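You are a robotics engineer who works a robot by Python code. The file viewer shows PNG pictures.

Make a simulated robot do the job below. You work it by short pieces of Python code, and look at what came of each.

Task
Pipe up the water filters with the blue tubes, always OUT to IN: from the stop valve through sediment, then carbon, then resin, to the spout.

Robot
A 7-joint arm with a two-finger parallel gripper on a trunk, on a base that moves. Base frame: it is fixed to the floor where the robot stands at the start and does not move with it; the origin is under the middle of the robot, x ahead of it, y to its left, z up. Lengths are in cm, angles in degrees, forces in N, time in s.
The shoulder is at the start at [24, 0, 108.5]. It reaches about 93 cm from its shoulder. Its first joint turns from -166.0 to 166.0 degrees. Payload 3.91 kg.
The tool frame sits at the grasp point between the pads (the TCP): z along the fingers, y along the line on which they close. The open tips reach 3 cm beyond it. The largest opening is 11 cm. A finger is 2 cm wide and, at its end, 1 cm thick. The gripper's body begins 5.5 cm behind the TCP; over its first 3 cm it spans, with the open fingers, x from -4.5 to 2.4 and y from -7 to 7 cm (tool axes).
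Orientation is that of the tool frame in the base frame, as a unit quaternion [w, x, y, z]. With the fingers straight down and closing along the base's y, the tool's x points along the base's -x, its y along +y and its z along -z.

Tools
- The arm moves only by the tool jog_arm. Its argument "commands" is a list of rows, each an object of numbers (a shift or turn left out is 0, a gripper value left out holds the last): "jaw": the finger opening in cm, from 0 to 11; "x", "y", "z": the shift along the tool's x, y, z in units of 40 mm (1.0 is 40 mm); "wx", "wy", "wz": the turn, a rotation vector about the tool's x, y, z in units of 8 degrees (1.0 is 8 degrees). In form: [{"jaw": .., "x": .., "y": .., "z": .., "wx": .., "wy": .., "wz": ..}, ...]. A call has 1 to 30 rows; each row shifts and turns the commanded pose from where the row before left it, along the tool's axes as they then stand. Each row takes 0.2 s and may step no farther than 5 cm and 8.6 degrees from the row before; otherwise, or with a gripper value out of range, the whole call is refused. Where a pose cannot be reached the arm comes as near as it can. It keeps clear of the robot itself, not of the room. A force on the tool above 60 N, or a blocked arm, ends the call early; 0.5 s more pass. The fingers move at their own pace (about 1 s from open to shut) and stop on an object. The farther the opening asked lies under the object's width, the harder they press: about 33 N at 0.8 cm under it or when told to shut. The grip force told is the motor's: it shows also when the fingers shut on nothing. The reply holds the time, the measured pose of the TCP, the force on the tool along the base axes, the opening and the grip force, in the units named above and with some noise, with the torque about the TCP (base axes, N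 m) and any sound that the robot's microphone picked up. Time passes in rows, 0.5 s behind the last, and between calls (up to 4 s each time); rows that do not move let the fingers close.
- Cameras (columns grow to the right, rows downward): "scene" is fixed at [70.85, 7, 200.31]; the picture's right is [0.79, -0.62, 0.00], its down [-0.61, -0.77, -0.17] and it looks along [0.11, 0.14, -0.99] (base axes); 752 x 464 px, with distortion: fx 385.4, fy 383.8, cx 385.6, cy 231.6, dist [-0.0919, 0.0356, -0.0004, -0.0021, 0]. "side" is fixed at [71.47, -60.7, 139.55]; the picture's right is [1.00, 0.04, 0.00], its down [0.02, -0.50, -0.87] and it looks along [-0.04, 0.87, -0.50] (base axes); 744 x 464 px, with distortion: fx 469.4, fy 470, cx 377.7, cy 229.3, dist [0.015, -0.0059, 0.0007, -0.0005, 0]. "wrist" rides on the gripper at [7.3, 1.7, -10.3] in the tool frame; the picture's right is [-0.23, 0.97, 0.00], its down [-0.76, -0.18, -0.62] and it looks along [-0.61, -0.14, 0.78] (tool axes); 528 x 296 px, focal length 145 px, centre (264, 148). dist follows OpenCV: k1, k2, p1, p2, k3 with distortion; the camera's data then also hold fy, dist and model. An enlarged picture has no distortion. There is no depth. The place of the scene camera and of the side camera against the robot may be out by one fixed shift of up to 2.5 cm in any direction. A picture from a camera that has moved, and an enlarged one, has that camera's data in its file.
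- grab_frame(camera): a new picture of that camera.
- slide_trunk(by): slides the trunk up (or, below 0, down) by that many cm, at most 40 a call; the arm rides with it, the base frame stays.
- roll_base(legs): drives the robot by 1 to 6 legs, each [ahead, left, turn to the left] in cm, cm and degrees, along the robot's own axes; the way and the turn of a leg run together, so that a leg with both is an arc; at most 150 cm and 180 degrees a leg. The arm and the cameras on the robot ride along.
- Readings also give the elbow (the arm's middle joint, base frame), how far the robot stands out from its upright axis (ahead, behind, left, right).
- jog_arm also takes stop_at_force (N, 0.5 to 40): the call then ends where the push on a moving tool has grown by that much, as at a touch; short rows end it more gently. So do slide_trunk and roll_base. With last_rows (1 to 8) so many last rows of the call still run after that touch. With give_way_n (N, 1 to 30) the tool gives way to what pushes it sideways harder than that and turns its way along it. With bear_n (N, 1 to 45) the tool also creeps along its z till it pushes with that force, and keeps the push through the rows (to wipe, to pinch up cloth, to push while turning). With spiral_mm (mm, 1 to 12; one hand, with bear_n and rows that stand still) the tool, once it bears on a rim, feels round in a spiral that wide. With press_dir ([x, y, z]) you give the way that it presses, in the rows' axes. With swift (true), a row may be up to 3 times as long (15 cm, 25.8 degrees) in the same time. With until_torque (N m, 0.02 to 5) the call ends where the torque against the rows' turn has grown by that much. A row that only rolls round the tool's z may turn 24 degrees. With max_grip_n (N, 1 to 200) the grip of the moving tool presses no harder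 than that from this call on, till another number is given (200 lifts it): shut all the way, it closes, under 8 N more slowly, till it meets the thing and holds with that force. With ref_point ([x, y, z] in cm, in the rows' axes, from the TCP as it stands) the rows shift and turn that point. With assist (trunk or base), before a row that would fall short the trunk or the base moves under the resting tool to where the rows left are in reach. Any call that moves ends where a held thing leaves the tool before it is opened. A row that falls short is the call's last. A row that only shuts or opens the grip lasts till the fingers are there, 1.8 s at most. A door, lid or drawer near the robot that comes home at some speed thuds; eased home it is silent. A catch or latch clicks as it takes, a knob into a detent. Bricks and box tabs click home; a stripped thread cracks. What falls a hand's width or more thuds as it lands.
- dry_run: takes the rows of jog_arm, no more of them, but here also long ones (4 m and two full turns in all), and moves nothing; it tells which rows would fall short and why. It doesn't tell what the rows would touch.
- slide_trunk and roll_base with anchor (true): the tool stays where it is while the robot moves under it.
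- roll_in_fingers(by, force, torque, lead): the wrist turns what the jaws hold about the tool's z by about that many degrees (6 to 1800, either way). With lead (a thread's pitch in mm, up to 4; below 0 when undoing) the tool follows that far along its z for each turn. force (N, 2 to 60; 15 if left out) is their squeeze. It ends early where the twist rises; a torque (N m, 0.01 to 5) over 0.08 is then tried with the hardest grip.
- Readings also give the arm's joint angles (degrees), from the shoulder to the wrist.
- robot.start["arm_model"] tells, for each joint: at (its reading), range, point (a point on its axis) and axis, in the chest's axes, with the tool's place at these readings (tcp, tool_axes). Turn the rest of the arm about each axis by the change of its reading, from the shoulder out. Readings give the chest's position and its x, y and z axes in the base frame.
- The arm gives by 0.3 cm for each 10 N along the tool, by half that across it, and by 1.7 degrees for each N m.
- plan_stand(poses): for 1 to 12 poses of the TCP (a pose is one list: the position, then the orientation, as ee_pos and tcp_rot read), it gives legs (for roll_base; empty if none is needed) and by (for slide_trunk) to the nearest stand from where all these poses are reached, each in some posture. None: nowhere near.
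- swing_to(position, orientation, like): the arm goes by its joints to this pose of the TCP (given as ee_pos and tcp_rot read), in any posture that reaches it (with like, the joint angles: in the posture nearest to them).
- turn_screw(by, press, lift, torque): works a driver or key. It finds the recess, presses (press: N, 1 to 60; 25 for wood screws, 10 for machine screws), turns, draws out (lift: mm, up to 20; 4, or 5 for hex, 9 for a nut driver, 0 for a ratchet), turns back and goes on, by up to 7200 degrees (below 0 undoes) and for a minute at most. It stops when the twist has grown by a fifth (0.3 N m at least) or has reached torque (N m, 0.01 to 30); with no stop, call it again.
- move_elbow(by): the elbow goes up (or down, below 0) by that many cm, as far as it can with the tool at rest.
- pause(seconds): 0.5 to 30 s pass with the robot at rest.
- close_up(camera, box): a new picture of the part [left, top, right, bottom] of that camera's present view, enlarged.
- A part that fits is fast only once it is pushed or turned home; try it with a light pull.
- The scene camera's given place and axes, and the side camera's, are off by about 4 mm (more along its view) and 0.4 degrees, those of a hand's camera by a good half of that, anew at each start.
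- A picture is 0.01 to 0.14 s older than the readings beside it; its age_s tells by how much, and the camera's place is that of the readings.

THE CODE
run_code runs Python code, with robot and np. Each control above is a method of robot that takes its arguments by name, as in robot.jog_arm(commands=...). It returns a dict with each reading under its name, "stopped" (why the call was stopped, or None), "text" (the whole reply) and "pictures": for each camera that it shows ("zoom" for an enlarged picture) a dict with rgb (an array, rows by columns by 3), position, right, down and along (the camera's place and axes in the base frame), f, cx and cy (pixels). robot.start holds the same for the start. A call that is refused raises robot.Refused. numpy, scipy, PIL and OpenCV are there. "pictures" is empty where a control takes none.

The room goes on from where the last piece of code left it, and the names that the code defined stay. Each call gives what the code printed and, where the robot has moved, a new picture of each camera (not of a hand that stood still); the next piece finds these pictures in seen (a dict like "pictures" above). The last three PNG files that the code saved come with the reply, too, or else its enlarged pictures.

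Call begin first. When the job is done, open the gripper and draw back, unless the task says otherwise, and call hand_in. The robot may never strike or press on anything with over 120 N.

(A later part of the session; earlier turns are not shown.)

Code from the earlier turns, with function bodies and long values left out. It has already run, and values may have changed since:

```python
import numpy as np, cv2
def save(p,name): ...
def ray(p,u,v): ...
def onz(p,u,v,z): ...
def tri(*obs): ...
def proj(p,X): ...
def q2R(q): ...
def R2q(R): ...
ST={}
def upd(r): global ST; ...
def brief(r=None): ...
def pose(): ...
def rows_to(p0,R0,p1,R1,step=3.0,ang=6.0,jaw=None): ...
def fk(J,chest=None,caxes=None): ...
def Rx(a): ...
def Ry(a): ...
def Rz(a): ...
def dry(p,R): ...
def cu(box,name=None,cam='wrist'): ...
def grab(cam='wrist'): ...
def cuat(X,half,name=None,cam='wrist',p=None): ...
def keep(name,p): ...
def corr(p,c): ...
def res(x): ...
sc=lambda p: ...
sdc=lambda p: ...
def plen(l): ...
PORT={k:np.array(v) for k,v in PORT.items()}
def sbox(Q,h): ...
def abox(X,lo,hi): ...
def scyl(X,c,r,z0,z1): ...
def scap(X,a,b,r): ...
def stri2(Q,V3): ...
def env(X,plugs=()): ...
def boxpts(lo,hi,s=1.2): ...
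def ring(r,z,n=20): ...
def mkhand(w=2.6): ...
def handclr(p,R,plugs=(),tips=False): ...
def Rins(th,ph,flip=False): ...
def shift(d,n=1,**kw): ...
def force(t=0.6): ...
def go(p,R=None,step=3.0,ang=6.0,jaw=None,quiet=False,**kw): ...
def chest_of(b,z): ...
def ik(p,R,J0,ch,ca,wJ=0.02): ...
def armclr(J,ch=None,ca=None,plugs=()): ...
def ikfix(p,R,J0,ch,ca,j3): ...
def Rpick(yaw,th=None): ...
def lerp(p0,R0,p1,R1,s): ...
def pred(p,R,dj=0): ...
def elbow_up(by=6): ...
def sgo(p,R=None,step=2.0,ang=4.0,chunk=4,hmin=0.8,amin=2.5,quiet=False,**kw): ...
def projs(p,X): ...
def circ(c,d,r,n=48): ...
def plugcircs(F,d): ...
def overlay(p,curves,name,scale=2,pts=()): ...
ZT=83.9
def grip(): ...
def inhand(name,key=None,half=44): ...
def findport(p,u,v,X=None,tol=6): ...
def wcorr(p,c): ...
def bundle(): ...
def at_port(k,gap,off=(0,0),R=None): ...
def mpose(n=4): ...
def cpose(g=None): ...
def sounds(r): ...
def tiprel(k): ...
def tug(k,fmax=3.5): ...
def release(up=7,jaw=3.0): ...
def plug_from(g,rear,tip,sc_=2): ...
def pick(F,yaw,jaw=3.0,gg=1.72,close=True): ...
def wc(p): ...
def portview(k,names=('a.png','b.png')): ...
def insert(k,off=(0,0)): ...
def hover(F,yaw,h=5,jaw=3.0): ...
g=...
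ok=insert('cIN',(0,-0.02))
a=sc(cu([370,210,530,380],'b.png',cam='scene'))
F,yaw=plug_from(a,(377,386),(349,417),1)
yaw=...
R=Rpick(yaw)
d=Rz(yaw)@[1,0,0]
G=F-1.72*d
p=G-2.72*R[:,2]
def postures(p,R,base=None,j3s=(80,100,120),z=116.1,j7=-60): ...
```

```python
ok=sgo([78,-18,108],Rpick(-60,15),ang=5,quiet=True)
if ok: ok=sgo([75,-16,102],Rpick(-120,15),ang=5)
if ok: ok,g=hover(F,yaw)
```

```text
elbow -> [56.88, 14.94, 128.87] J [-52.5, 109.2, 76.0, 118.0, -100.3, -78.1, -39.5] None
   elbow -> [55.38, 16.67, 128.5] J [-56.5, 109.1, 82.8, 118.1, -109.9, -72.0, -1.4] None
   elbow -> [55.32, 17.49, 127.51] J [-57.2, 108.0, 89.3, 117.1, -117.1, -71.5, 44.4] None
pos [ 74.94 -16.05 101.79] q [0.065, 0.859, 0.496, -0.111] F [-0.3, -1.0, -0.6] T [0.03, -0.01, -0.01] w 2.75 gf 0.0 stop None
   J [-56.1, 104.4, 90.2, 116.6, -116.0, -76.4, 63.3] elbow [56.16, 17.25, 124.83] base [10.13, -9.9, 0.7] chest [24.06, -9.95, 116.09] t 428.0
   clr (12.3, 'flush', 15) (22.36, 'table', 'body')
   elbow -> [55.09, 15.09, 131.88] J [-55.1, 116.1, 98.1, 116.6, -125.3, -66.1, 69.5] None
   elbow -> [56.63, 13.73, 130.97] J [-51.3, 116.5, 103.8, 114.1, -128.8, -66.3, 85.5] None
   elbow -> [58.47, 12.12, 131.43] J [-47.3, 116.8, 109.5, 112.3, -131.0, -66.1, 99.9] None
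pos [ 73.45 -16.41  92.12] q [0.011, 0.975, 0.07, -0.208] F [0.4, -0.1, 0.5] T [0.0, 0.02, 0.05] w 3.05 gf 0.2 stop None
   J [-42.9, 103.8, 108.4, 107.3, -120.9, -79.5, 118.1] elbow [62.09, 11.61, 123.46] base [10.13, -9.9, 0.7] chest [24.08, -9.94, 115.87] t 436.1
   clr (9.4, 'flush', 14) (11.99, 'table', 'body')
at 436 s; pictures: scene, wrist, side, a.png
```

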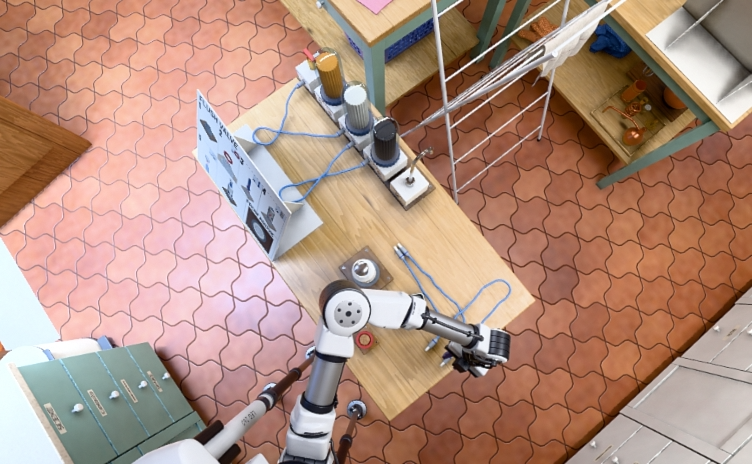

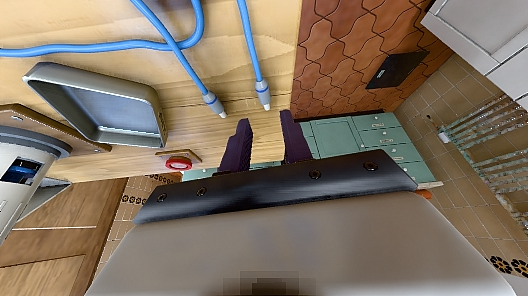

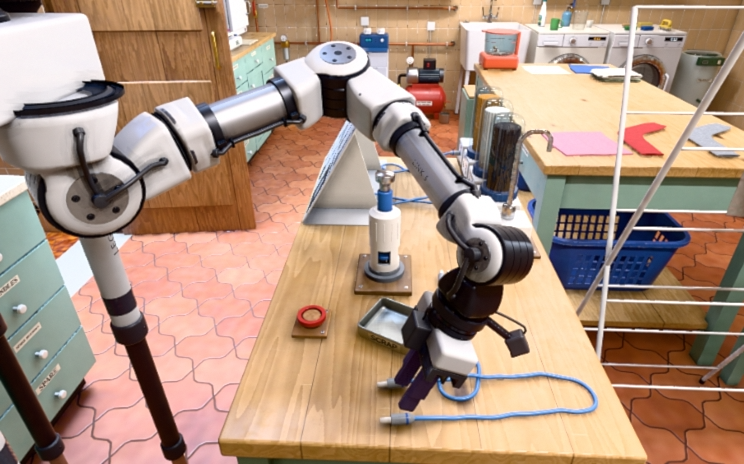

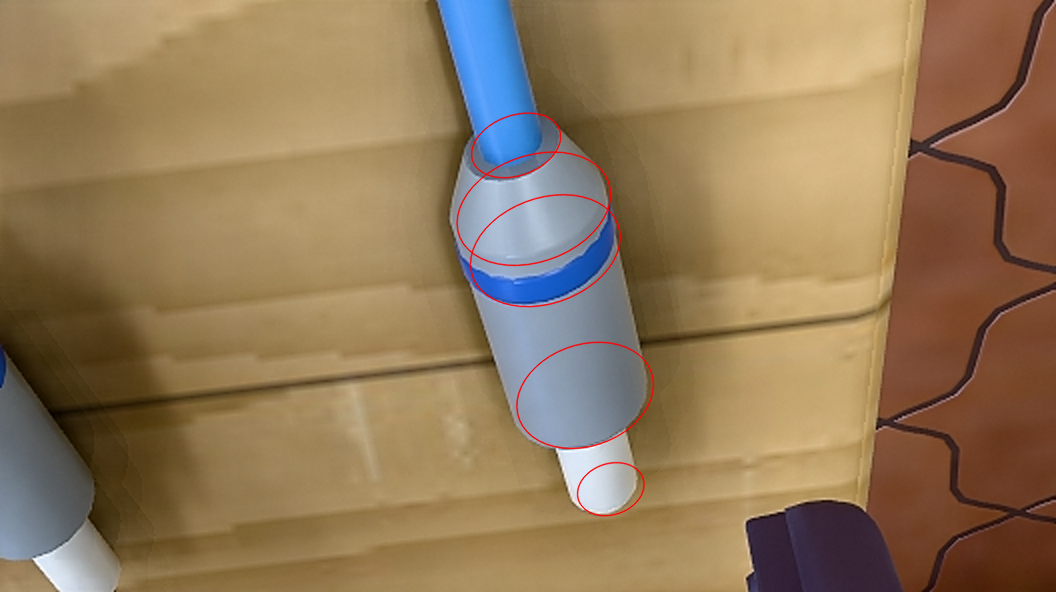

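```python
F,yaw=plug_from(g,(511,148),(603,487))
if pick(F,yaw):
    p,R=pose();ok=sgo(p+[1,2,7],R,step=1.2,quiet=True)
    if ok: ok=sgo([77,-11,108],Rpick(-110,20),step=1.5,quiet=True)
    if ok: ok=sgo([78,-10,122],Rpick(-45,28),step=1.5)
```

```text
len 4.58 yaw -172.4 F [ 70.72 -16.79  84.66]
   elbow -> [62.13, 9.03, 128.86] J [-38.3, 113.8, 118.0, 107.3, -130.6, -70.6, 124.7] None
down at [ 73.54 -16.31  87.1 ] aim [ 73.52 -16.42  87.14] True [-0.7, -0.7, -0.1]
pos [ 73.56 -16.29  87.06] q [0.015, 0.976, 0.063, -0.208] F [0.2, -0.6, -0.2] T [0.0, 0.02, 0.0] w 1.36 gf 33.1 stop None
   J [-38.1, 106.6, 119.6, 105.8, -123.7, -69.2, 123.5] elbow [63.15, 9.65, 124.49] base [10.13, -9.9, 0.7] chest [24.04, -9.94, 116.05] t 443.3
pos [ 77.88  -9.95 121.91] q [0.224, 0.371, 0.897, -0.09] F [-1.5, 0.6, -1.2] T [-0.02, 0.02, -0.02] w 1.36 gf 33.2 stop None
   J [-72.8, 109.5, 62.9, 115.3, -117.1, -76.4, -5.5] elbow [46.59, 21.4, 129.39] base [10.13, -9.9, 0.7] chest [24.07, -9.98, 116.04] t 458.3
   clr (22.1, 'flush', 15) (23.18, 'flush', 'cam')
at 459 s; pictures: scene, wrist, side
```

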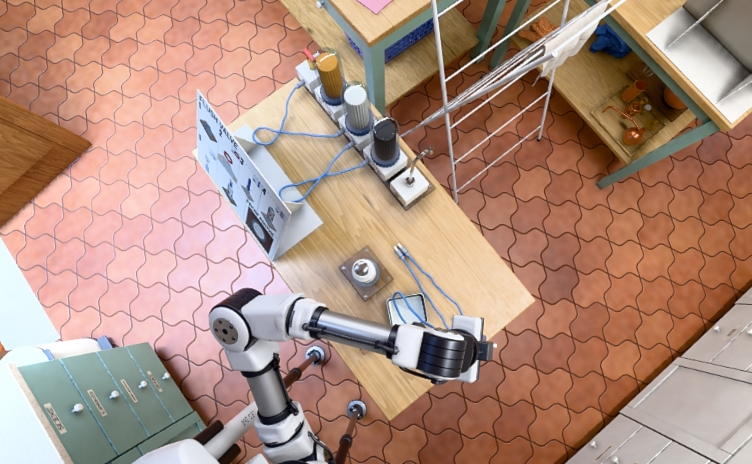

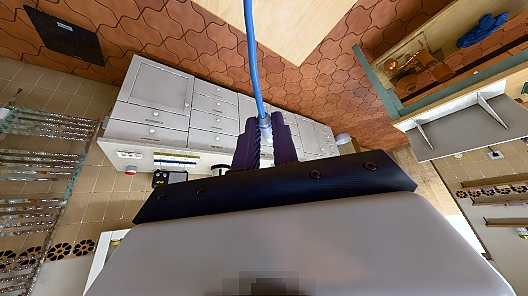

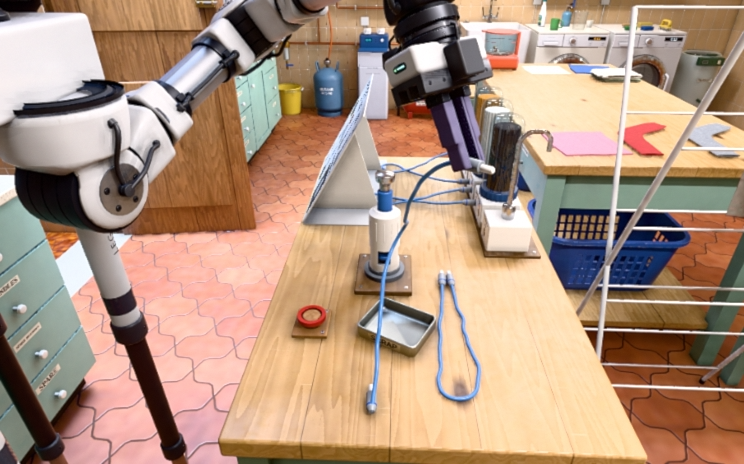

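```python
for th in(55,70):
    for P_ in([78,-12,143],[84,-12,143]):
        print(th,P_);postures(np.array(P_,float),Rpick(-20,th),None,(40,60,80),j7=-20)
dry([80,-12,143],Rpick(-20,65))
```

```text
55 [78, -12, 143]
   None [ -68.  114.   40.  108. -100.  -79.  -37.] err 0.0 [ 47.61  18.9  133.28] (24.5, 'flush', 11)
   None [ -83.  124.   60.  103. -139.  -46.   -3.] err 8.3 [ 40.12  18.52 137.63] (28.0, 'table', 0)
   None [ -67.  124.   80.   81. -164.  -63.   23.] err 17.8 [ 48.66  16.01 136.68] (26.6, 'flush', 11)
55 [84, -12, 143]
   None [-53. 107.  40. 100. -87. -89. -33.] err 0.0 [ 55.76  15.97 129.1 ] (17.2, 'flush', 12)
   None [ -72.  124.   60.   97. -118.  -54.  -19.] err 4.5 [ 45.55  16.79 137.63] (28.0, 'table', 0)
   None [ -67.  124.   80.   84. -164.  -49.   26.] err 14.1 [ 48.34  16.19 136.68] (26.7, 'flush', 14)
70 [78, -12, 143]
   None [-74. 110.  40. 118. -89. -65. -44.] err 0.0 [ 45.11  21.32 130.67] (24.3, 'flush', 11)
   None [ -94.  124.   60.  118. -130.  -16.   -8.] err 7.2 [ 34.83  19.14 137.63] (28.0, 'table', 0)
   None [-91. 124.  80. 123. -94.  24. -32.] err 14.7 [ 36.68  19.73 136.68] (21.9, 'flush', 24)
70 [84, -12, 143]
   None [-58. 101.  40. 111. -77. -76. -38.] err 0.0 [ 54.34  18.55 125.52] (14.8, 'flush', 12)
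   None [ -82.  124.   60.  110. -103.  -31.  -32.] err 3.6 [ 40.85  18.35 137.63] (28.0, 'table', 0)
   None [-82. 124.  80. 112. -74.  12. -54.] err 12.2 [ 41.37  18.93 136.68] (25.1, 'flush', 22)
every row is in reach
at 459 s; pictures: scene, wrist, side
```

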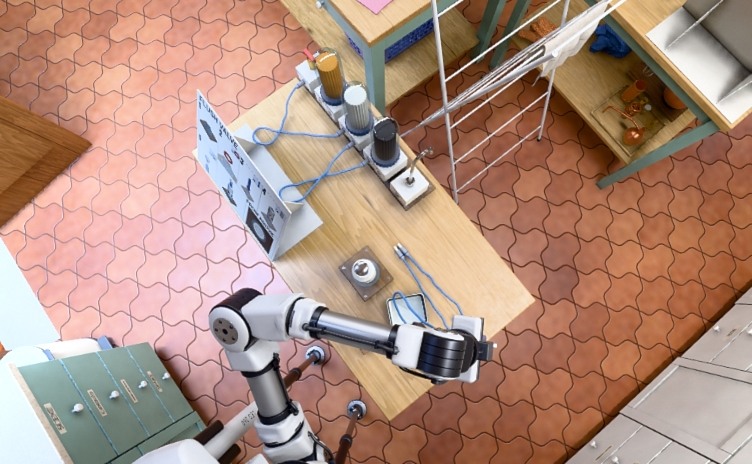

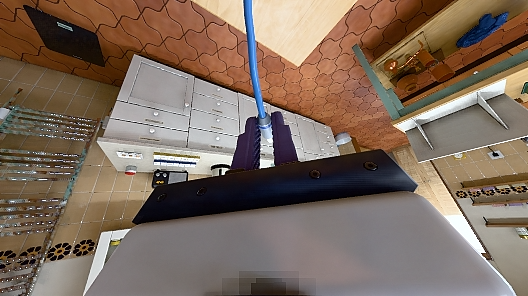

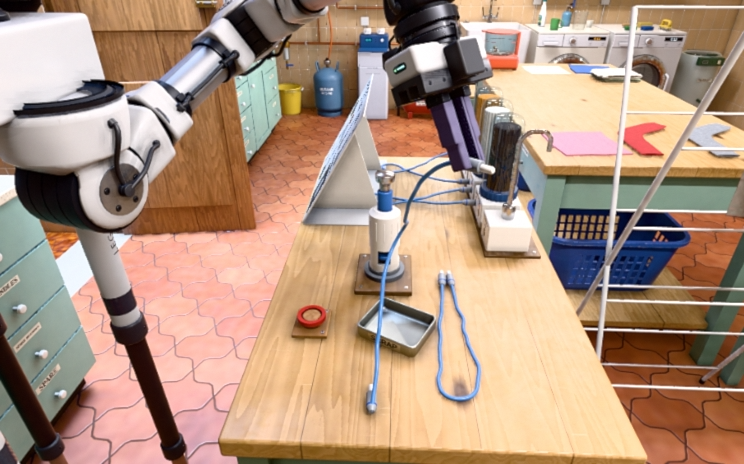

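```python
ok=sgo([78,-12,134],Rpick(-25,45),step=1.2,ang=3,chunk=6)
if ok: ok=sgo([79,-12,145],Rpick(-10,58),step=0.8,ang=2,chunk=8)
robot.pause(seconds=2)
```

```text
pos [ 78.17 -12.12 134.01] q [0.374, 0.199, 0.902, -0.083] F [-0.8, -0.6, -0.6] T [-0.02, 0.03, 0.04] w 1.36 gf 33.2 stop None
   J [-69.5, 110.3, 47.1, 114.0, -104.6, -78.7, -33.0] elbow [47.55, 20.5, 130.85] base [10.13, -9.9, 0.7] chest [24.12, -9.91, 115.84] t 461.8
   clr (22.6, 'flush', 11) (32.59, 'flush', 'cam')
pos [ 78.89 -12.18 145.07] q [0.484, 0.074, 0.871, -0.039] F [-0.1, -0.1, 0.4] T [0.0, -0.03, 0.02] w 1.36 gf 32.9 stop None
   J [-58.9, 113.1, 37.0, 106.6, -86.2, -91.5, -46.8] elbow [52.32, 16.45, 132.59] base [10.13, -9.9, 0.7] chest [24.14, -9.96, 115.9] t 465.8
   clr (21.6, 'flush', 11) (41.09, 'flush', 'cam')
at 468 s; pictures: scene, wrist, side
```

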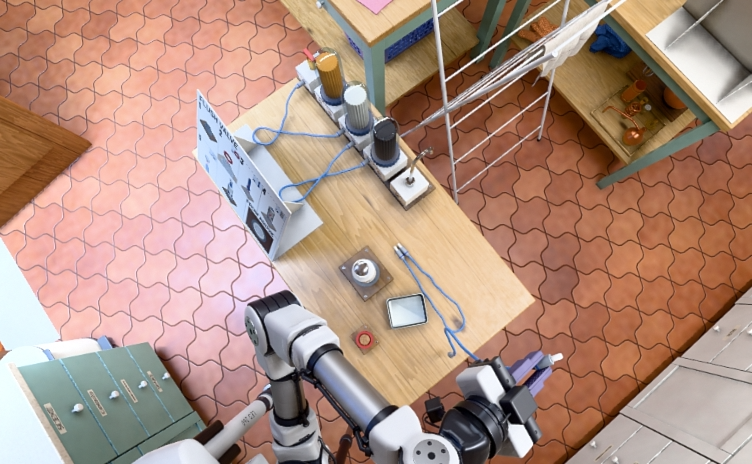

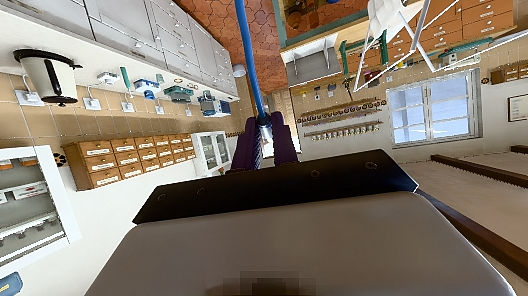

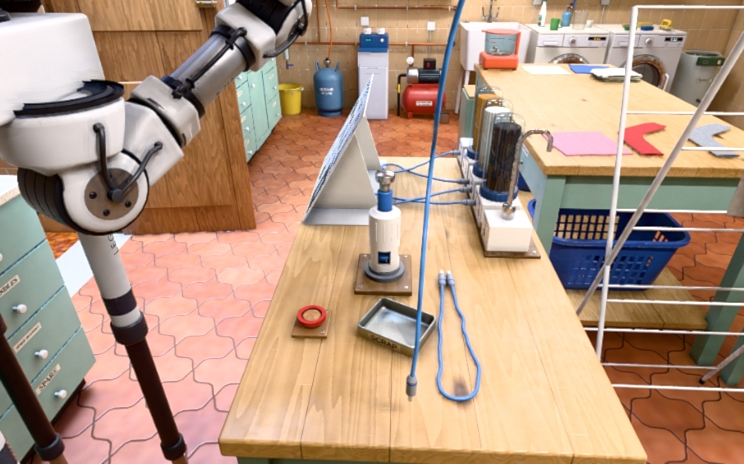

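```python
ok=sgo([93,-2,147],Rpick(0,58),step=0.6,ang=2,chunk=15)
robot.pause(seconds=3)
cu([400,200,640,440],'a.png',cam='side')
if ok: ok=sgo([93,2,140],Rpick(0,52),step=0.6,ang=2,chunk=10,quiet=True)
if ok: ok=sgo([88,14,132],Rpick(0,42),step=1.0,ang=2,chunk=8)
```

```text
pos [ 93.17  -2.05 146.92] q [0.484, 0.001, 0.875, -0.002] F [0.4, -0.6, -0.1] T [0.03, -0.01, -0.01] w 1.36 gf 33.4 stop None
   J [-50.9, 112.3, 46.1, 80.2, -73.9, -87.1, -31.4] elbow [56.47, 13.75, 131.82] base [10.13, -9.9, 0.7] chest [24.14, -9.96, 115.92] t 475.3
   clr (19.5, 'flush', 11) (40.28, 'flush', 'cam')
pos [ 88.12  13.95 131.97] q [0.359, -0.003, 0.933, -0.003] F [-0.3, -0.4, -0.7] T [0.0, -0.01, 0.01] w 1.36 gf 32.9 stop None
   J [-67.8, 96.2, 46.7, 89.0, -80.7, -93.8, -19.0] elbow [49.49, 22.31, 122.25] base [10.13, -9.9, 0.7] chest [24.12, -9.99, 115.94] t 487.0
   clr (15.8, 'flush', 14) (25.28, 'flush', 'cam')
at 487 s; pictures: scene, wrist, side, a.png
```

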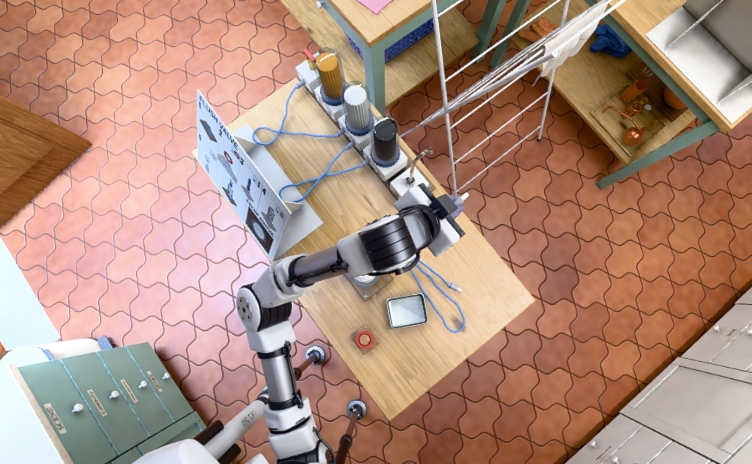

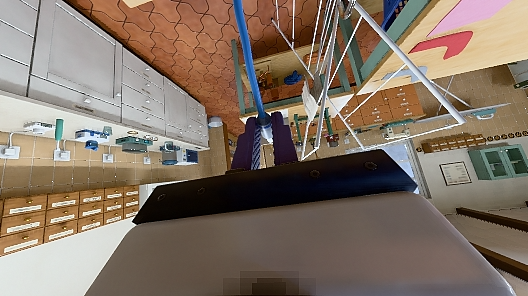

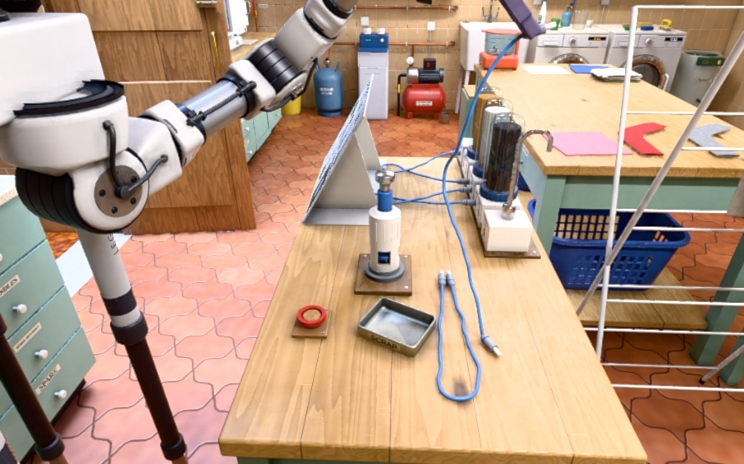

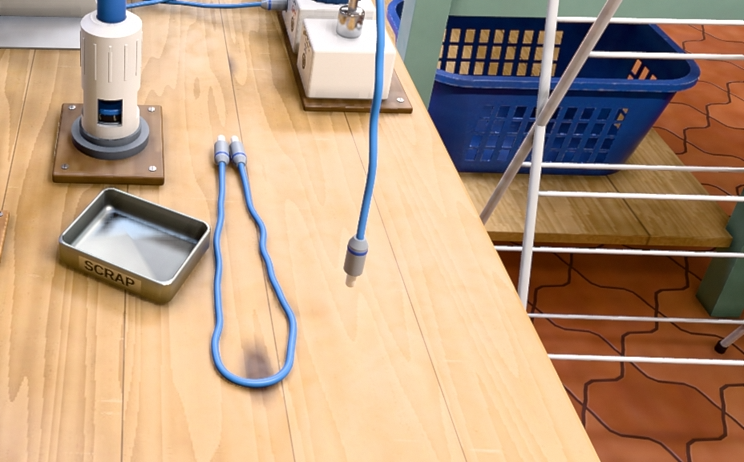

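```python
r=upd(robot.roll_base(legs=[[0,30,-0.7]],anchor=True));brief();print(armclr(ST['joint angles']))
ok=sgo([85,26,122],Rpick(0,28),step=1.2)
if ok:
    r=upd(robot.roll_base(legs=[[0.5,37,0]],anchor=True));brief();print(armclr(ST['joint angles']))
    ok=sgo([83,36,108],Rpick(0),step=1.2)
```

```text
pos [ 88.14  13.71 131.99] q [0.36, 0.001, 0.933, -0.003] F [0.5, -0.4, -1.2] T [-0.01, -0.04, 0.01] w 1.36 gf 33.1 stop None
   J [-44.7, 107.2, 55.3, 100.6, -77.7, -97.6, -55.4] elbow [60.21, 41.59, 128.68] base [9.87, 19.55, -0.1] chest [24.0, 19.71, 115.95] t 493.9
(10.6, 'card', 11)
   elbow -> [55.4, 44.45, 132.19] J [-54.9, 113.7, 61.9, 103.1, -88.7, -87.3, -54.8] None
pos [ 84.95  26.05 122.14] q [0.241, -0.002, 0.97, 0.0] F [0.1, 0.3, 0.2] T [0.02, -0.03, 0.02] w 1.36 gf 32.9 stop None
   J [-63.9, 102.8, 61.9, 107.1, -90.6, -93.1, -46.3] elbow [52.05, 49.5, 125.38] base [9.87, 19.55, -0.1] chest [23.97, 19.81, 115.8] t 500.6
   clr (11.4, 'card', 14) (19.75, 'housing', 'body')
pos [ 85.    25.72 122.09] q [0.241, -0.002, 0.97, 0.0] F [0.4, 0.2, 0.4] T [0.02, -0.02, -0.05] w 1.36 gf 33.4 stop None
   J [-12.4, 115.1, 78.8, 88.4, -87.5, -95.4, -77.3] elbow [66.61, 59.7, 131.76] base [10.47, 56.45, -0.3] chest [24.56, 56.51, 116.06] t 508.5
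(11.9, 'card', 9)
   elbow -> [65.26, 63.13, 134.62] J [-18.5, 120.1, 85.6, 95.3, -93.8, -85.9, -79.3] None
   elbow -> [64.62, 67.94, 132.77] J [-27.7, 117.3, 88.6, 107.1, -91.9, -78.8, -82.5] None
pos [ 82.96  35.88 108.05] q [0.207, -0.001, 0.978, 0.001] F [0.7, 0.5, 0.5] T [-0.01, 0.01, 0.04] w 1.36 gf 32.8 stop None
   J [-30.9, 108.3, 86.2, 111.5, -84.6, -83.5, -83.1] elbow [65.73, 70.91, 127.4] base [10.47, 56.45, -0.3] chest [24.52, 56.39, 116.26] t 515.7
   clr (9.0, 'card', 10) (6.22, 'card', 'cam')
at 516 s; pictures: scene, wrist, side
```

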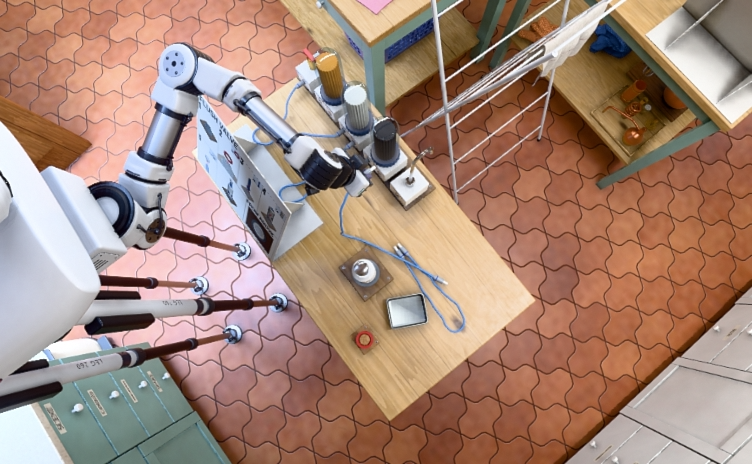

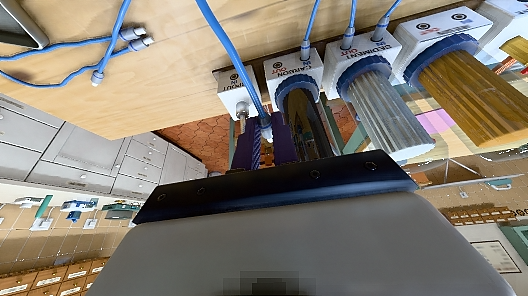

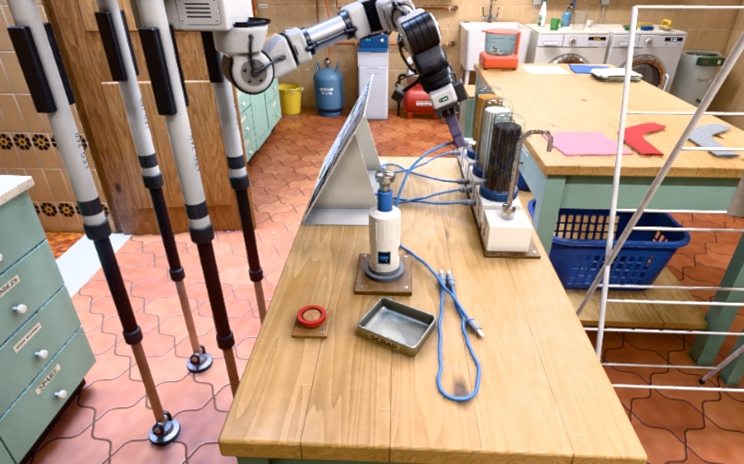

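```python
ok=sgo(*at_port('cOUT',1.5),step=1.2)
portview('cOUT')
```

```text
elbow -> [63.34, 69.22, 134.12] J [-30.8, 120.4, 94.4, 111.4, -92.8, -71.6, -83.2] None
   elbow -> [63.11, 68.41, 134.74] J [-29.1, 122.5, 103.4, 113.2, -90.8, -63.1, -86.0] None
   elbow -> [63.58, 66.85, 134.82] J [-26.2, 123.9, 112.2, 113.8, -88.8, -55.4, -88.9] None
   elbow -> [64.29, 65.38, 134.31] J [-22.1, 123.3, 121.1, 114.2, -83.5, -49.5, -94.0] None
pos [84.34 38.91 89.97] q [0.207, 0.0, 0.978, 0.001] F [-0.7, 0.2, 0.4] T [-0.04, -0.01, 0.0] w 1.36 gf 32.2 stop None
   J [-24.2, 113.8, 120.1, 113.0, -74.1, -53.4, -95.7] elbow [66.52, 67.29, 128.59] base [10.47, 56.45, -0.3] chest [24.6, 56.48, 115.92] t 524.5
   clr (5.6, 'card', 22) (4.52, 'housing', 'box')
tip rel port [-1.51  0.09 -0.17] dir [ 1.    0.   -0.01] side px: tip [461.17 239.98] front [385.19 238.11] rear [225.83 234.19] port [539.59 236.27] px/cm 50.4
at 525 s; pictures: scene, wrist, side, a.png, b.png
```

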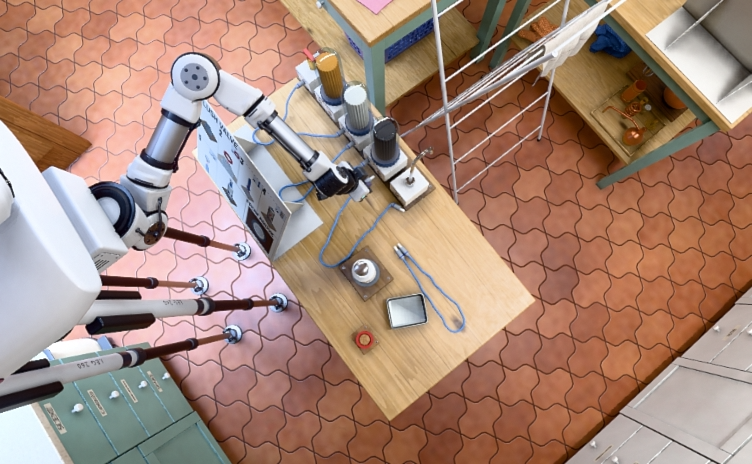

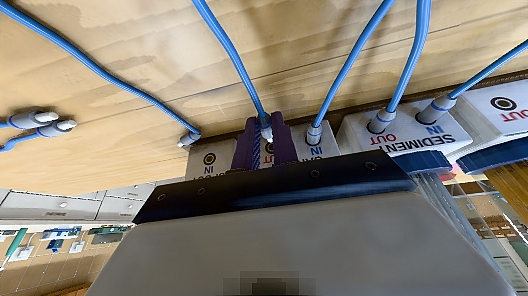

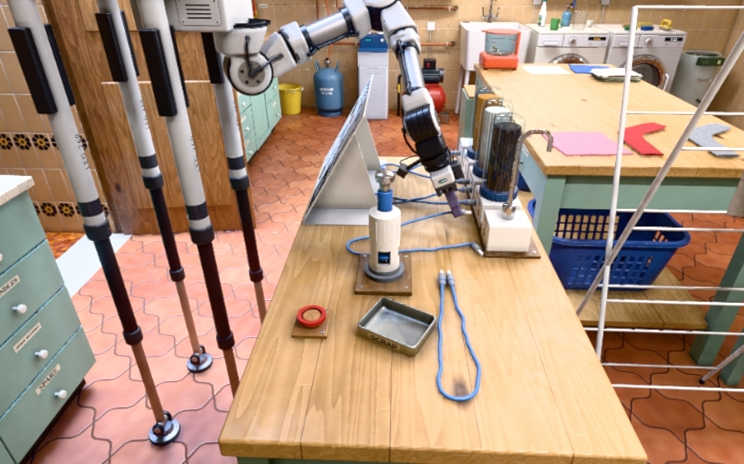

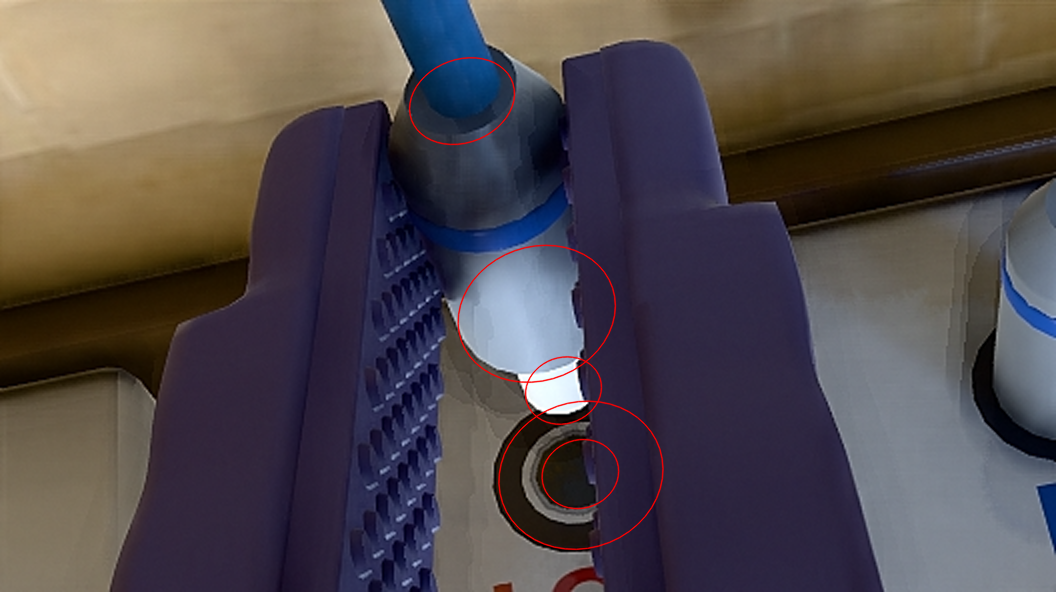

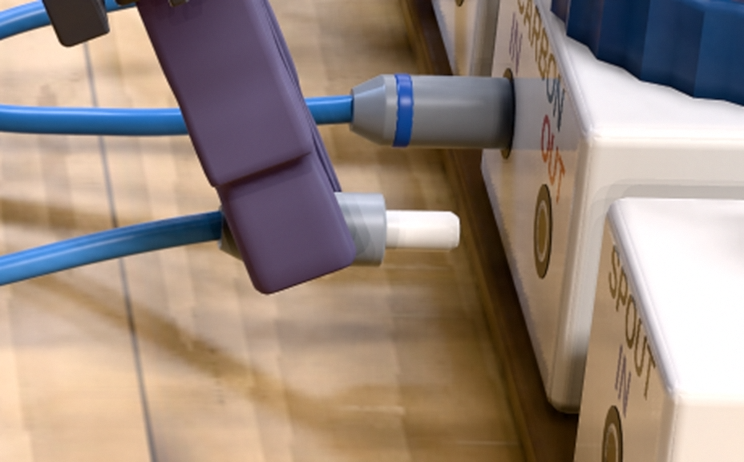

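```python
ok=insert('cOUT',(0.02,-0.03));print(ok)
if ok and tug('cOUT'):
    release(12,jaw=2.8)
Q=np.array([88,26.5,84.7])
a=sc(cuat(Q,40,'a.png',cam='scene'));b=sdc(cuat(Q,40,'b.png',cam='side'));cuat(PORT['cOUT']+[-2,3,0],40,'c.png',cam='side')
```

```text
pre [-0.51  0.01 -0.07]
   0 [-0.06 -0.02  0.03] [-0.8  0.  -0.1] 1.36 []
   1 [ 0.14 -0.11 -0.03] [0.3 0.5 0.4] 1.36 []
   2 [ 0.25 -0.04  0.15] [-0.6 -0.4  0.2] 1.36 []
   3 [ 0.47 -0.04  0.01] [-1.7  0.  -0.9] 1.36 []
   4 [ 0.49 -0.04 -0.08] [-2.8 -0.3 -3.3] 1.36 []
   5 [ 0.77 -0.07 -0.15] [-3.8  0.4 -3.1] 1.36 []
   6 [ 0.94 -0.07 -0.05] [-3.8  1.  -2.8] 1.36 []
   7 [ 1.01  0.   -0.1 ] [-5.4  0.3 -2.1] 1.36 []
   8 [ 1.13 -0.03 -0.05] [-8.4  0.1  0.1] 1.36 []
   9 [ 1.24 -0.01 -0.07] [-10.6   1.6   0.3] 1.36 []
   10 [ 1.57 -0.06 -0.08] [-9.3 -0.3 -0.3] 1.36 ['heard: snap']
   11 [ 1.57 -0.05 -0.08] [-10.1   0.   -1.7] 1.36 []
   12 [ 1.71 -0.08 -0.06] [-11.1   0.8  -1.7] 1.36 []
   13 [ 1.71 -0.07 -0.06] [-14.5   0.3  -3. ] 1.36 []
True
  tug [ 1.61 -0.04 -0.07] [-7.7 -0.3  1.3] []
  tug [ 1.7  -0.12 -0.11] [-4.7 -1.1  0. ] []
  tug [ 1.7  -0.12 -0.12] [-4.4  0.  -0.3] []
  tug [ 1.7  -0.11 -0.11] [-2.1  0.8 -3.4] []
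  tug [ 1.82 -0.2   0.04] [ 2.  -0.9 -3.4] []
  tug [ 1.69 -0.03  0.08] [ 4.6 -1.4 -2.3] []
  neutral [ 1.62 -0.02 -0.15] [0.1, -0.8, -2.4] held True
pos [ 86.41  38.73 101.89] q [0.207, 0.0, 0.978, -0.001] F [-0.3, 0.8, -0.1] T [-0.03, 0.04, -0.02] w 2.85 gf 0.0 stop None
   J [-32.8, 108.4, 96.4, 109.8, -81.4, -72.7, -80.7] elbow [65.71, 72.03, 127.25] base [10.47, 56.45, -0.3] chest [24.65, 56.44, 116.01] t 541.0
   clr (8.3, 'card', 10) (2.49, 'housing', 'box')
at 541 s; pictures: scene, wrist, side, a.png, b.png, c.png
```

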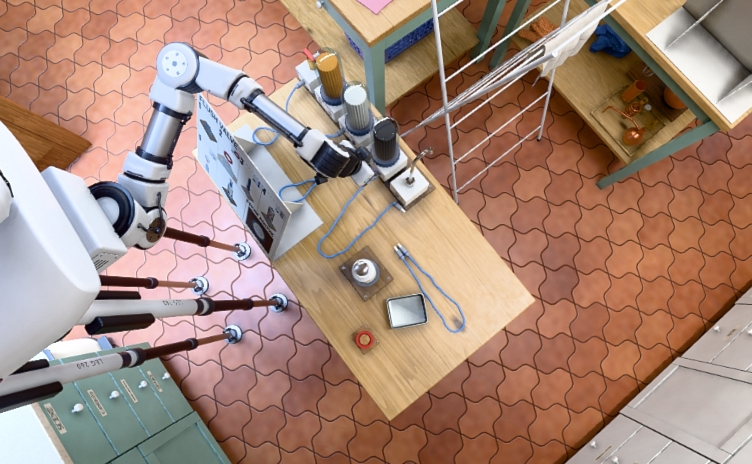

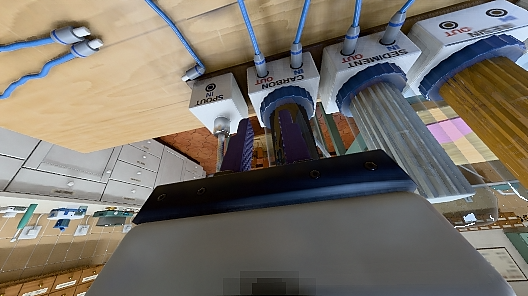

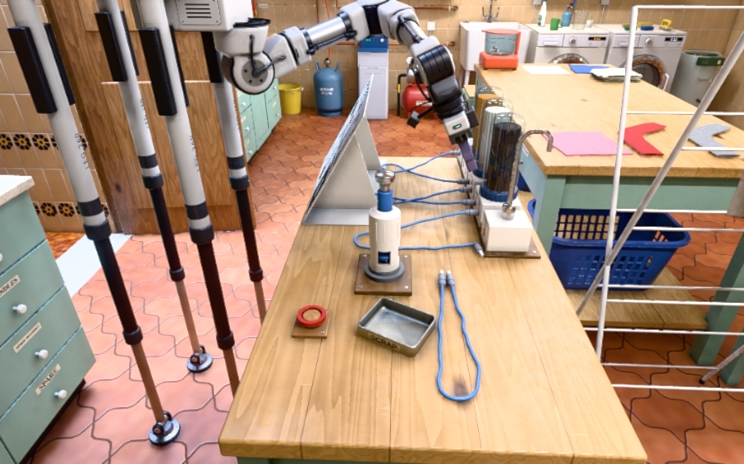

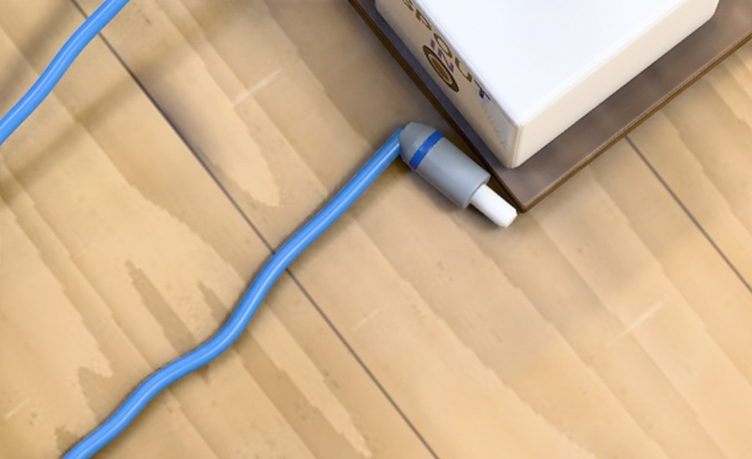

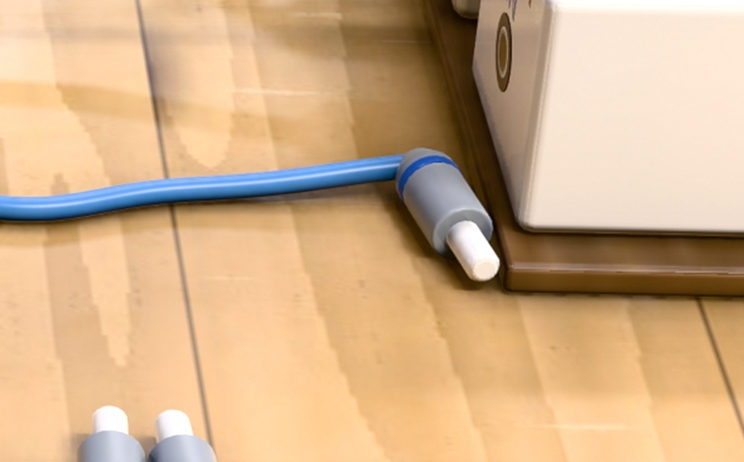

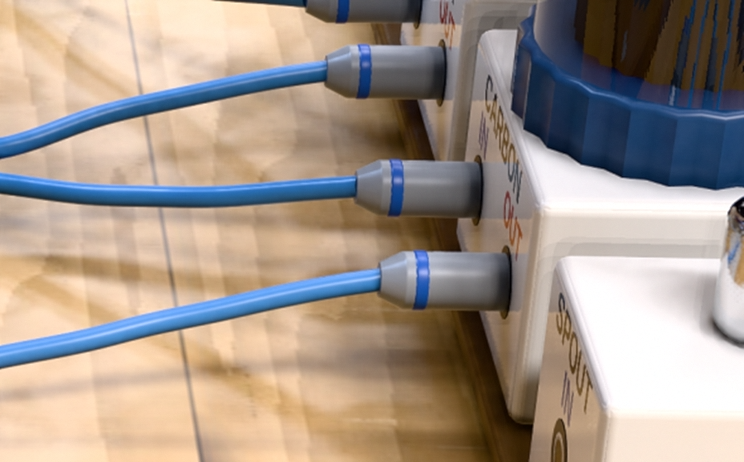

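```python
t1=onz(a,398,139,84.45);t2=onz(a,330,210,84.3);t3=onz(a,270,272,84.25);print(t1,t2,t3)
dd=t1-t3;yawt=np.degrees(np.arctan2(dd[1],dd[0]));print(yawt)
Gt=t2+(t3-t2)*0.2;Rt_=Rpick(yawt,6);pt_=np.array([Gt[0],Gt[1],ZT+0.1])-3*Rt_[:,2];print(pt_,handclr(pt_,Rt_),handclr(pt_+[-6,0,0.5],Rt_))
postures(pt_,Rt_,None,(115,125))
ok=sgo([83,32,100],Rpick(5,15))
if ok: ok=sgo(pt_+[0,0,3],Rt_,jaw=2.4)
g=wc(cuat(Gt,60));overlay(g,[np.array([t1,t2,t3])],'a.png',pts=[Gt])
```

```text
[88.3  29.69 84.45] [85.02 29.21 84.3 ] [82.14 28.78 84.25]
8.420430597787318
[84.13 29.08 86.98] (2.57, 'blocks', 'box') (5.58, 'flush', 'body')
   None [-11. 101. 115.  91. -96. -65. -86.] err 0.0 [ 70.21  59.8  121.71] (3.7, 'card', 10)
   None [  -6.  109.  125.   91. -105.  -56.  -84.] err 0.0 [ 69.43  57.14 125.92] (6.6, 'spout', 25)
   elbow -> [63.41, 69.6, 133.12] J [-30.4, 120.1, 105.6, 109.8, -89.3, -61.1, -81.8] None
pos [82.9  31.99 99.78] q [0.128, -0.045, 0.991, 0.009] F [0.3, -0.8, 0.6] T [-0.02, 0.01, 0.0] w 2.85 gf 0.1 stop None
   J [-21.2, 107.8, 99.0, 103.7, -90.3, -76.6, -88.1] elbow [67.81, 65.62, 126.86] base [10.47, 56.45, -0.3] chest [24.68, 56.58, 116.08] t 543.2
   clr (7.7, 'card', 10) (7.57, 'card', 'cam')
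   elbow -> [66.0, 63.5, 132.24] J [-18.5, 118.7, 108.7, 103.8, -99.4, -65.7, -87.0] None
   elbow -> [67.05, 59.44, 131.87] J [-11.1, 118.8, 119.9, 98.8, -105.8, -58.0, -85.2] None
pos [84.07 29.31 90.23] q [0.052, -0.075, 0.996, 0.002] F [0.0, 0.2, 0.6] T [0.0, 0.02, -0.01] w 2.35 gf 0.1 stop None
   J [-10.4, 107.1, 116.4, 92.0, -101.5, -63.4, -85.1] elbow [69.64, 59.65, 124.87] base [10.47, 56.45, -0.3] chest [24.57, 56.6, 116.03] t 547.5
   clr (6.4, 'card', 9) (5.53, 'blocks', 'box')
at 548 s; pictures: scene, wrist, side, a.png
```

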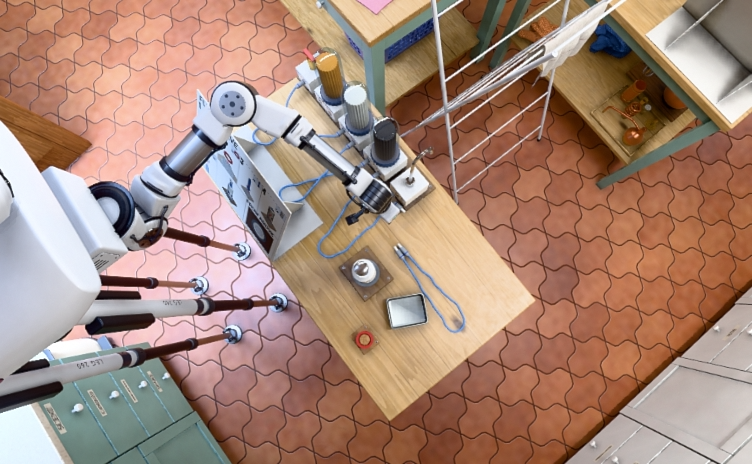

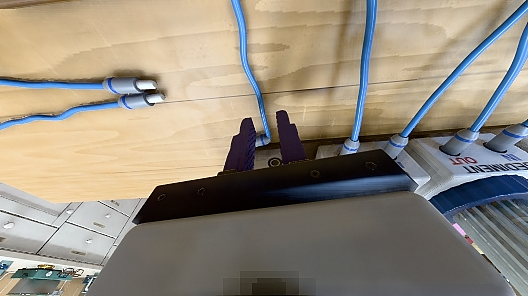

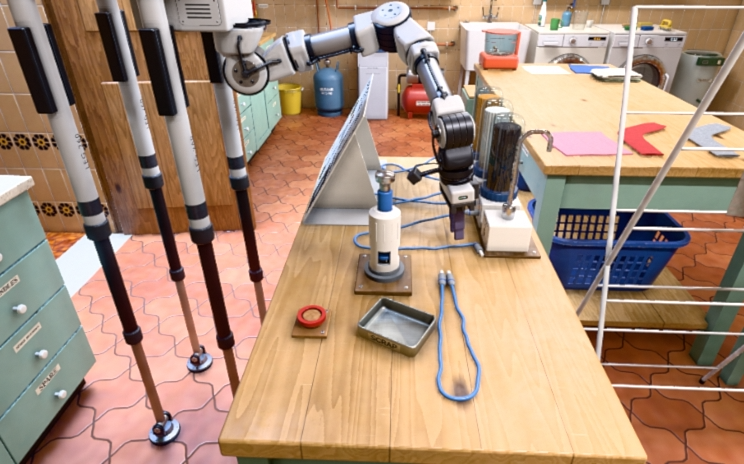

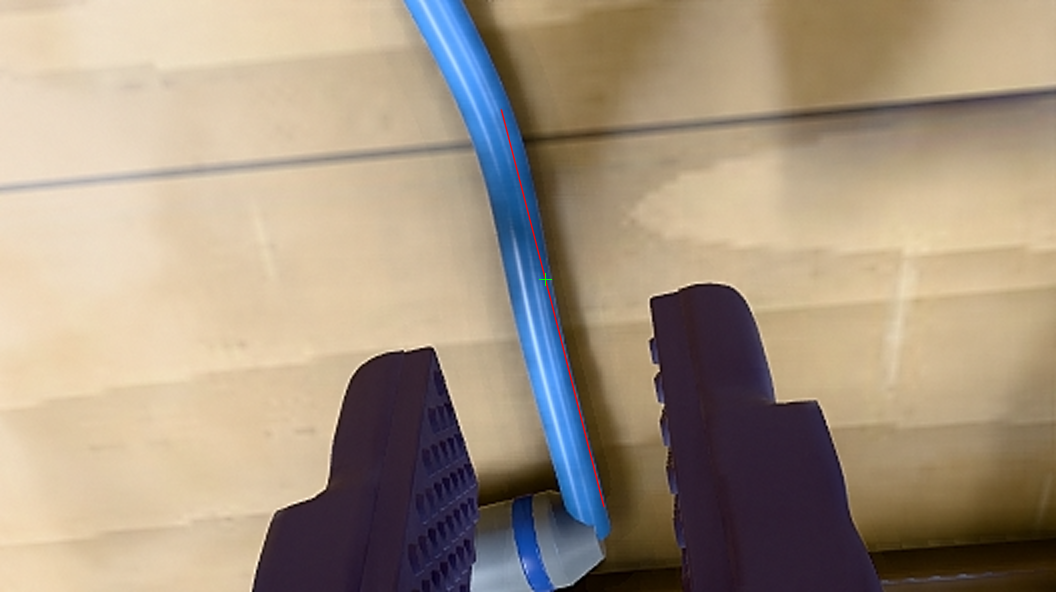

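```python
go(pt_+[0,-0.15,1.0],Rt_,step=1.0,quiet=True)
r=shift([0,0,-1.5],13,stop_at_force=2.5);print(cpose()[0],r['stopped'] is not None)
upd(robot.jog_arm(commands=[{'jaw':1.0}]));r=upd(robot.jog_arm(commands=[{'jaw':0.0}],max_grip_n=8));brief()
p,R=pose()
go(p+[-1,0,0.5],R,step=0.5,quiet=True)
go(p+[-7,-0.5,0.5],R,step=0.6)
cuat([82,28,84.7],50,'a.png',cam='side')
go(p+[-7,-0.5,0.15],R,step=0.3,quiet=True)
upd(robot.jog_arm(commands=[{'jaw':2.4}],max_grip_n=200))
go(p+[-7,-0.5,8],R,step=1.0)
Q=np.array([82,28,84.7]);b=sdc(cuat(Q,40,'b.png',cam='side'));g=wc(cuat(Q,60,'c.png'))
```

```text
[84.19 28.66 87.15] True
pos [84.22 28.76 87.06] q [0.051, -0.075, 0.996, 0.005] F [0.1, 0.3, 0.7] T [-0.01, 0.0, 0.02] w 0.54 gf 10.9 stop None
   J [-8.7, 103.7, 117.9, 89.9, -98.9, -62.7, -85.7] elbow [69.96, 58.37, 123.02] base [10.47, 56.45, -0.3] chest [24.58, 56.6, 116.02] t 552.5
pos [77.25 28.06 87.79] q [0.051, -0.075, 0.996, 0.005] F [0.5, -0.5, -0.5] T [0.01, -0.01, 0.05] w 0.55 gf 7.4 stop None
   J [-9.7, 107.3, 117.0, 103.0, -96.0, -61.5, -97.8] elbow [69.58, 59.1, 125.15] base [10.47, 56.45, -0.3] chest [24.58, 56.58, 115.96] t 556.0
pos [77.37 28.36 94.94] q [0.051, -0.075, 0.996, 0.005] F [-0.5, 0.8, 1.1] T [0.01, -0.03, 0.02] w 2.39 gf 0.2 stop None
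   J [-14.8, 108.0, 105.6, 104.5, -98.2, -71.6, -95.5] elbow [68.8, 61.74, 126.02] base [10.47, 56.45, -0.3] chest [24.59, 56.58, 116.06] t 559.9
at 560 s; pictures: scene, wrist, side, a.png, b.png, c.png
```

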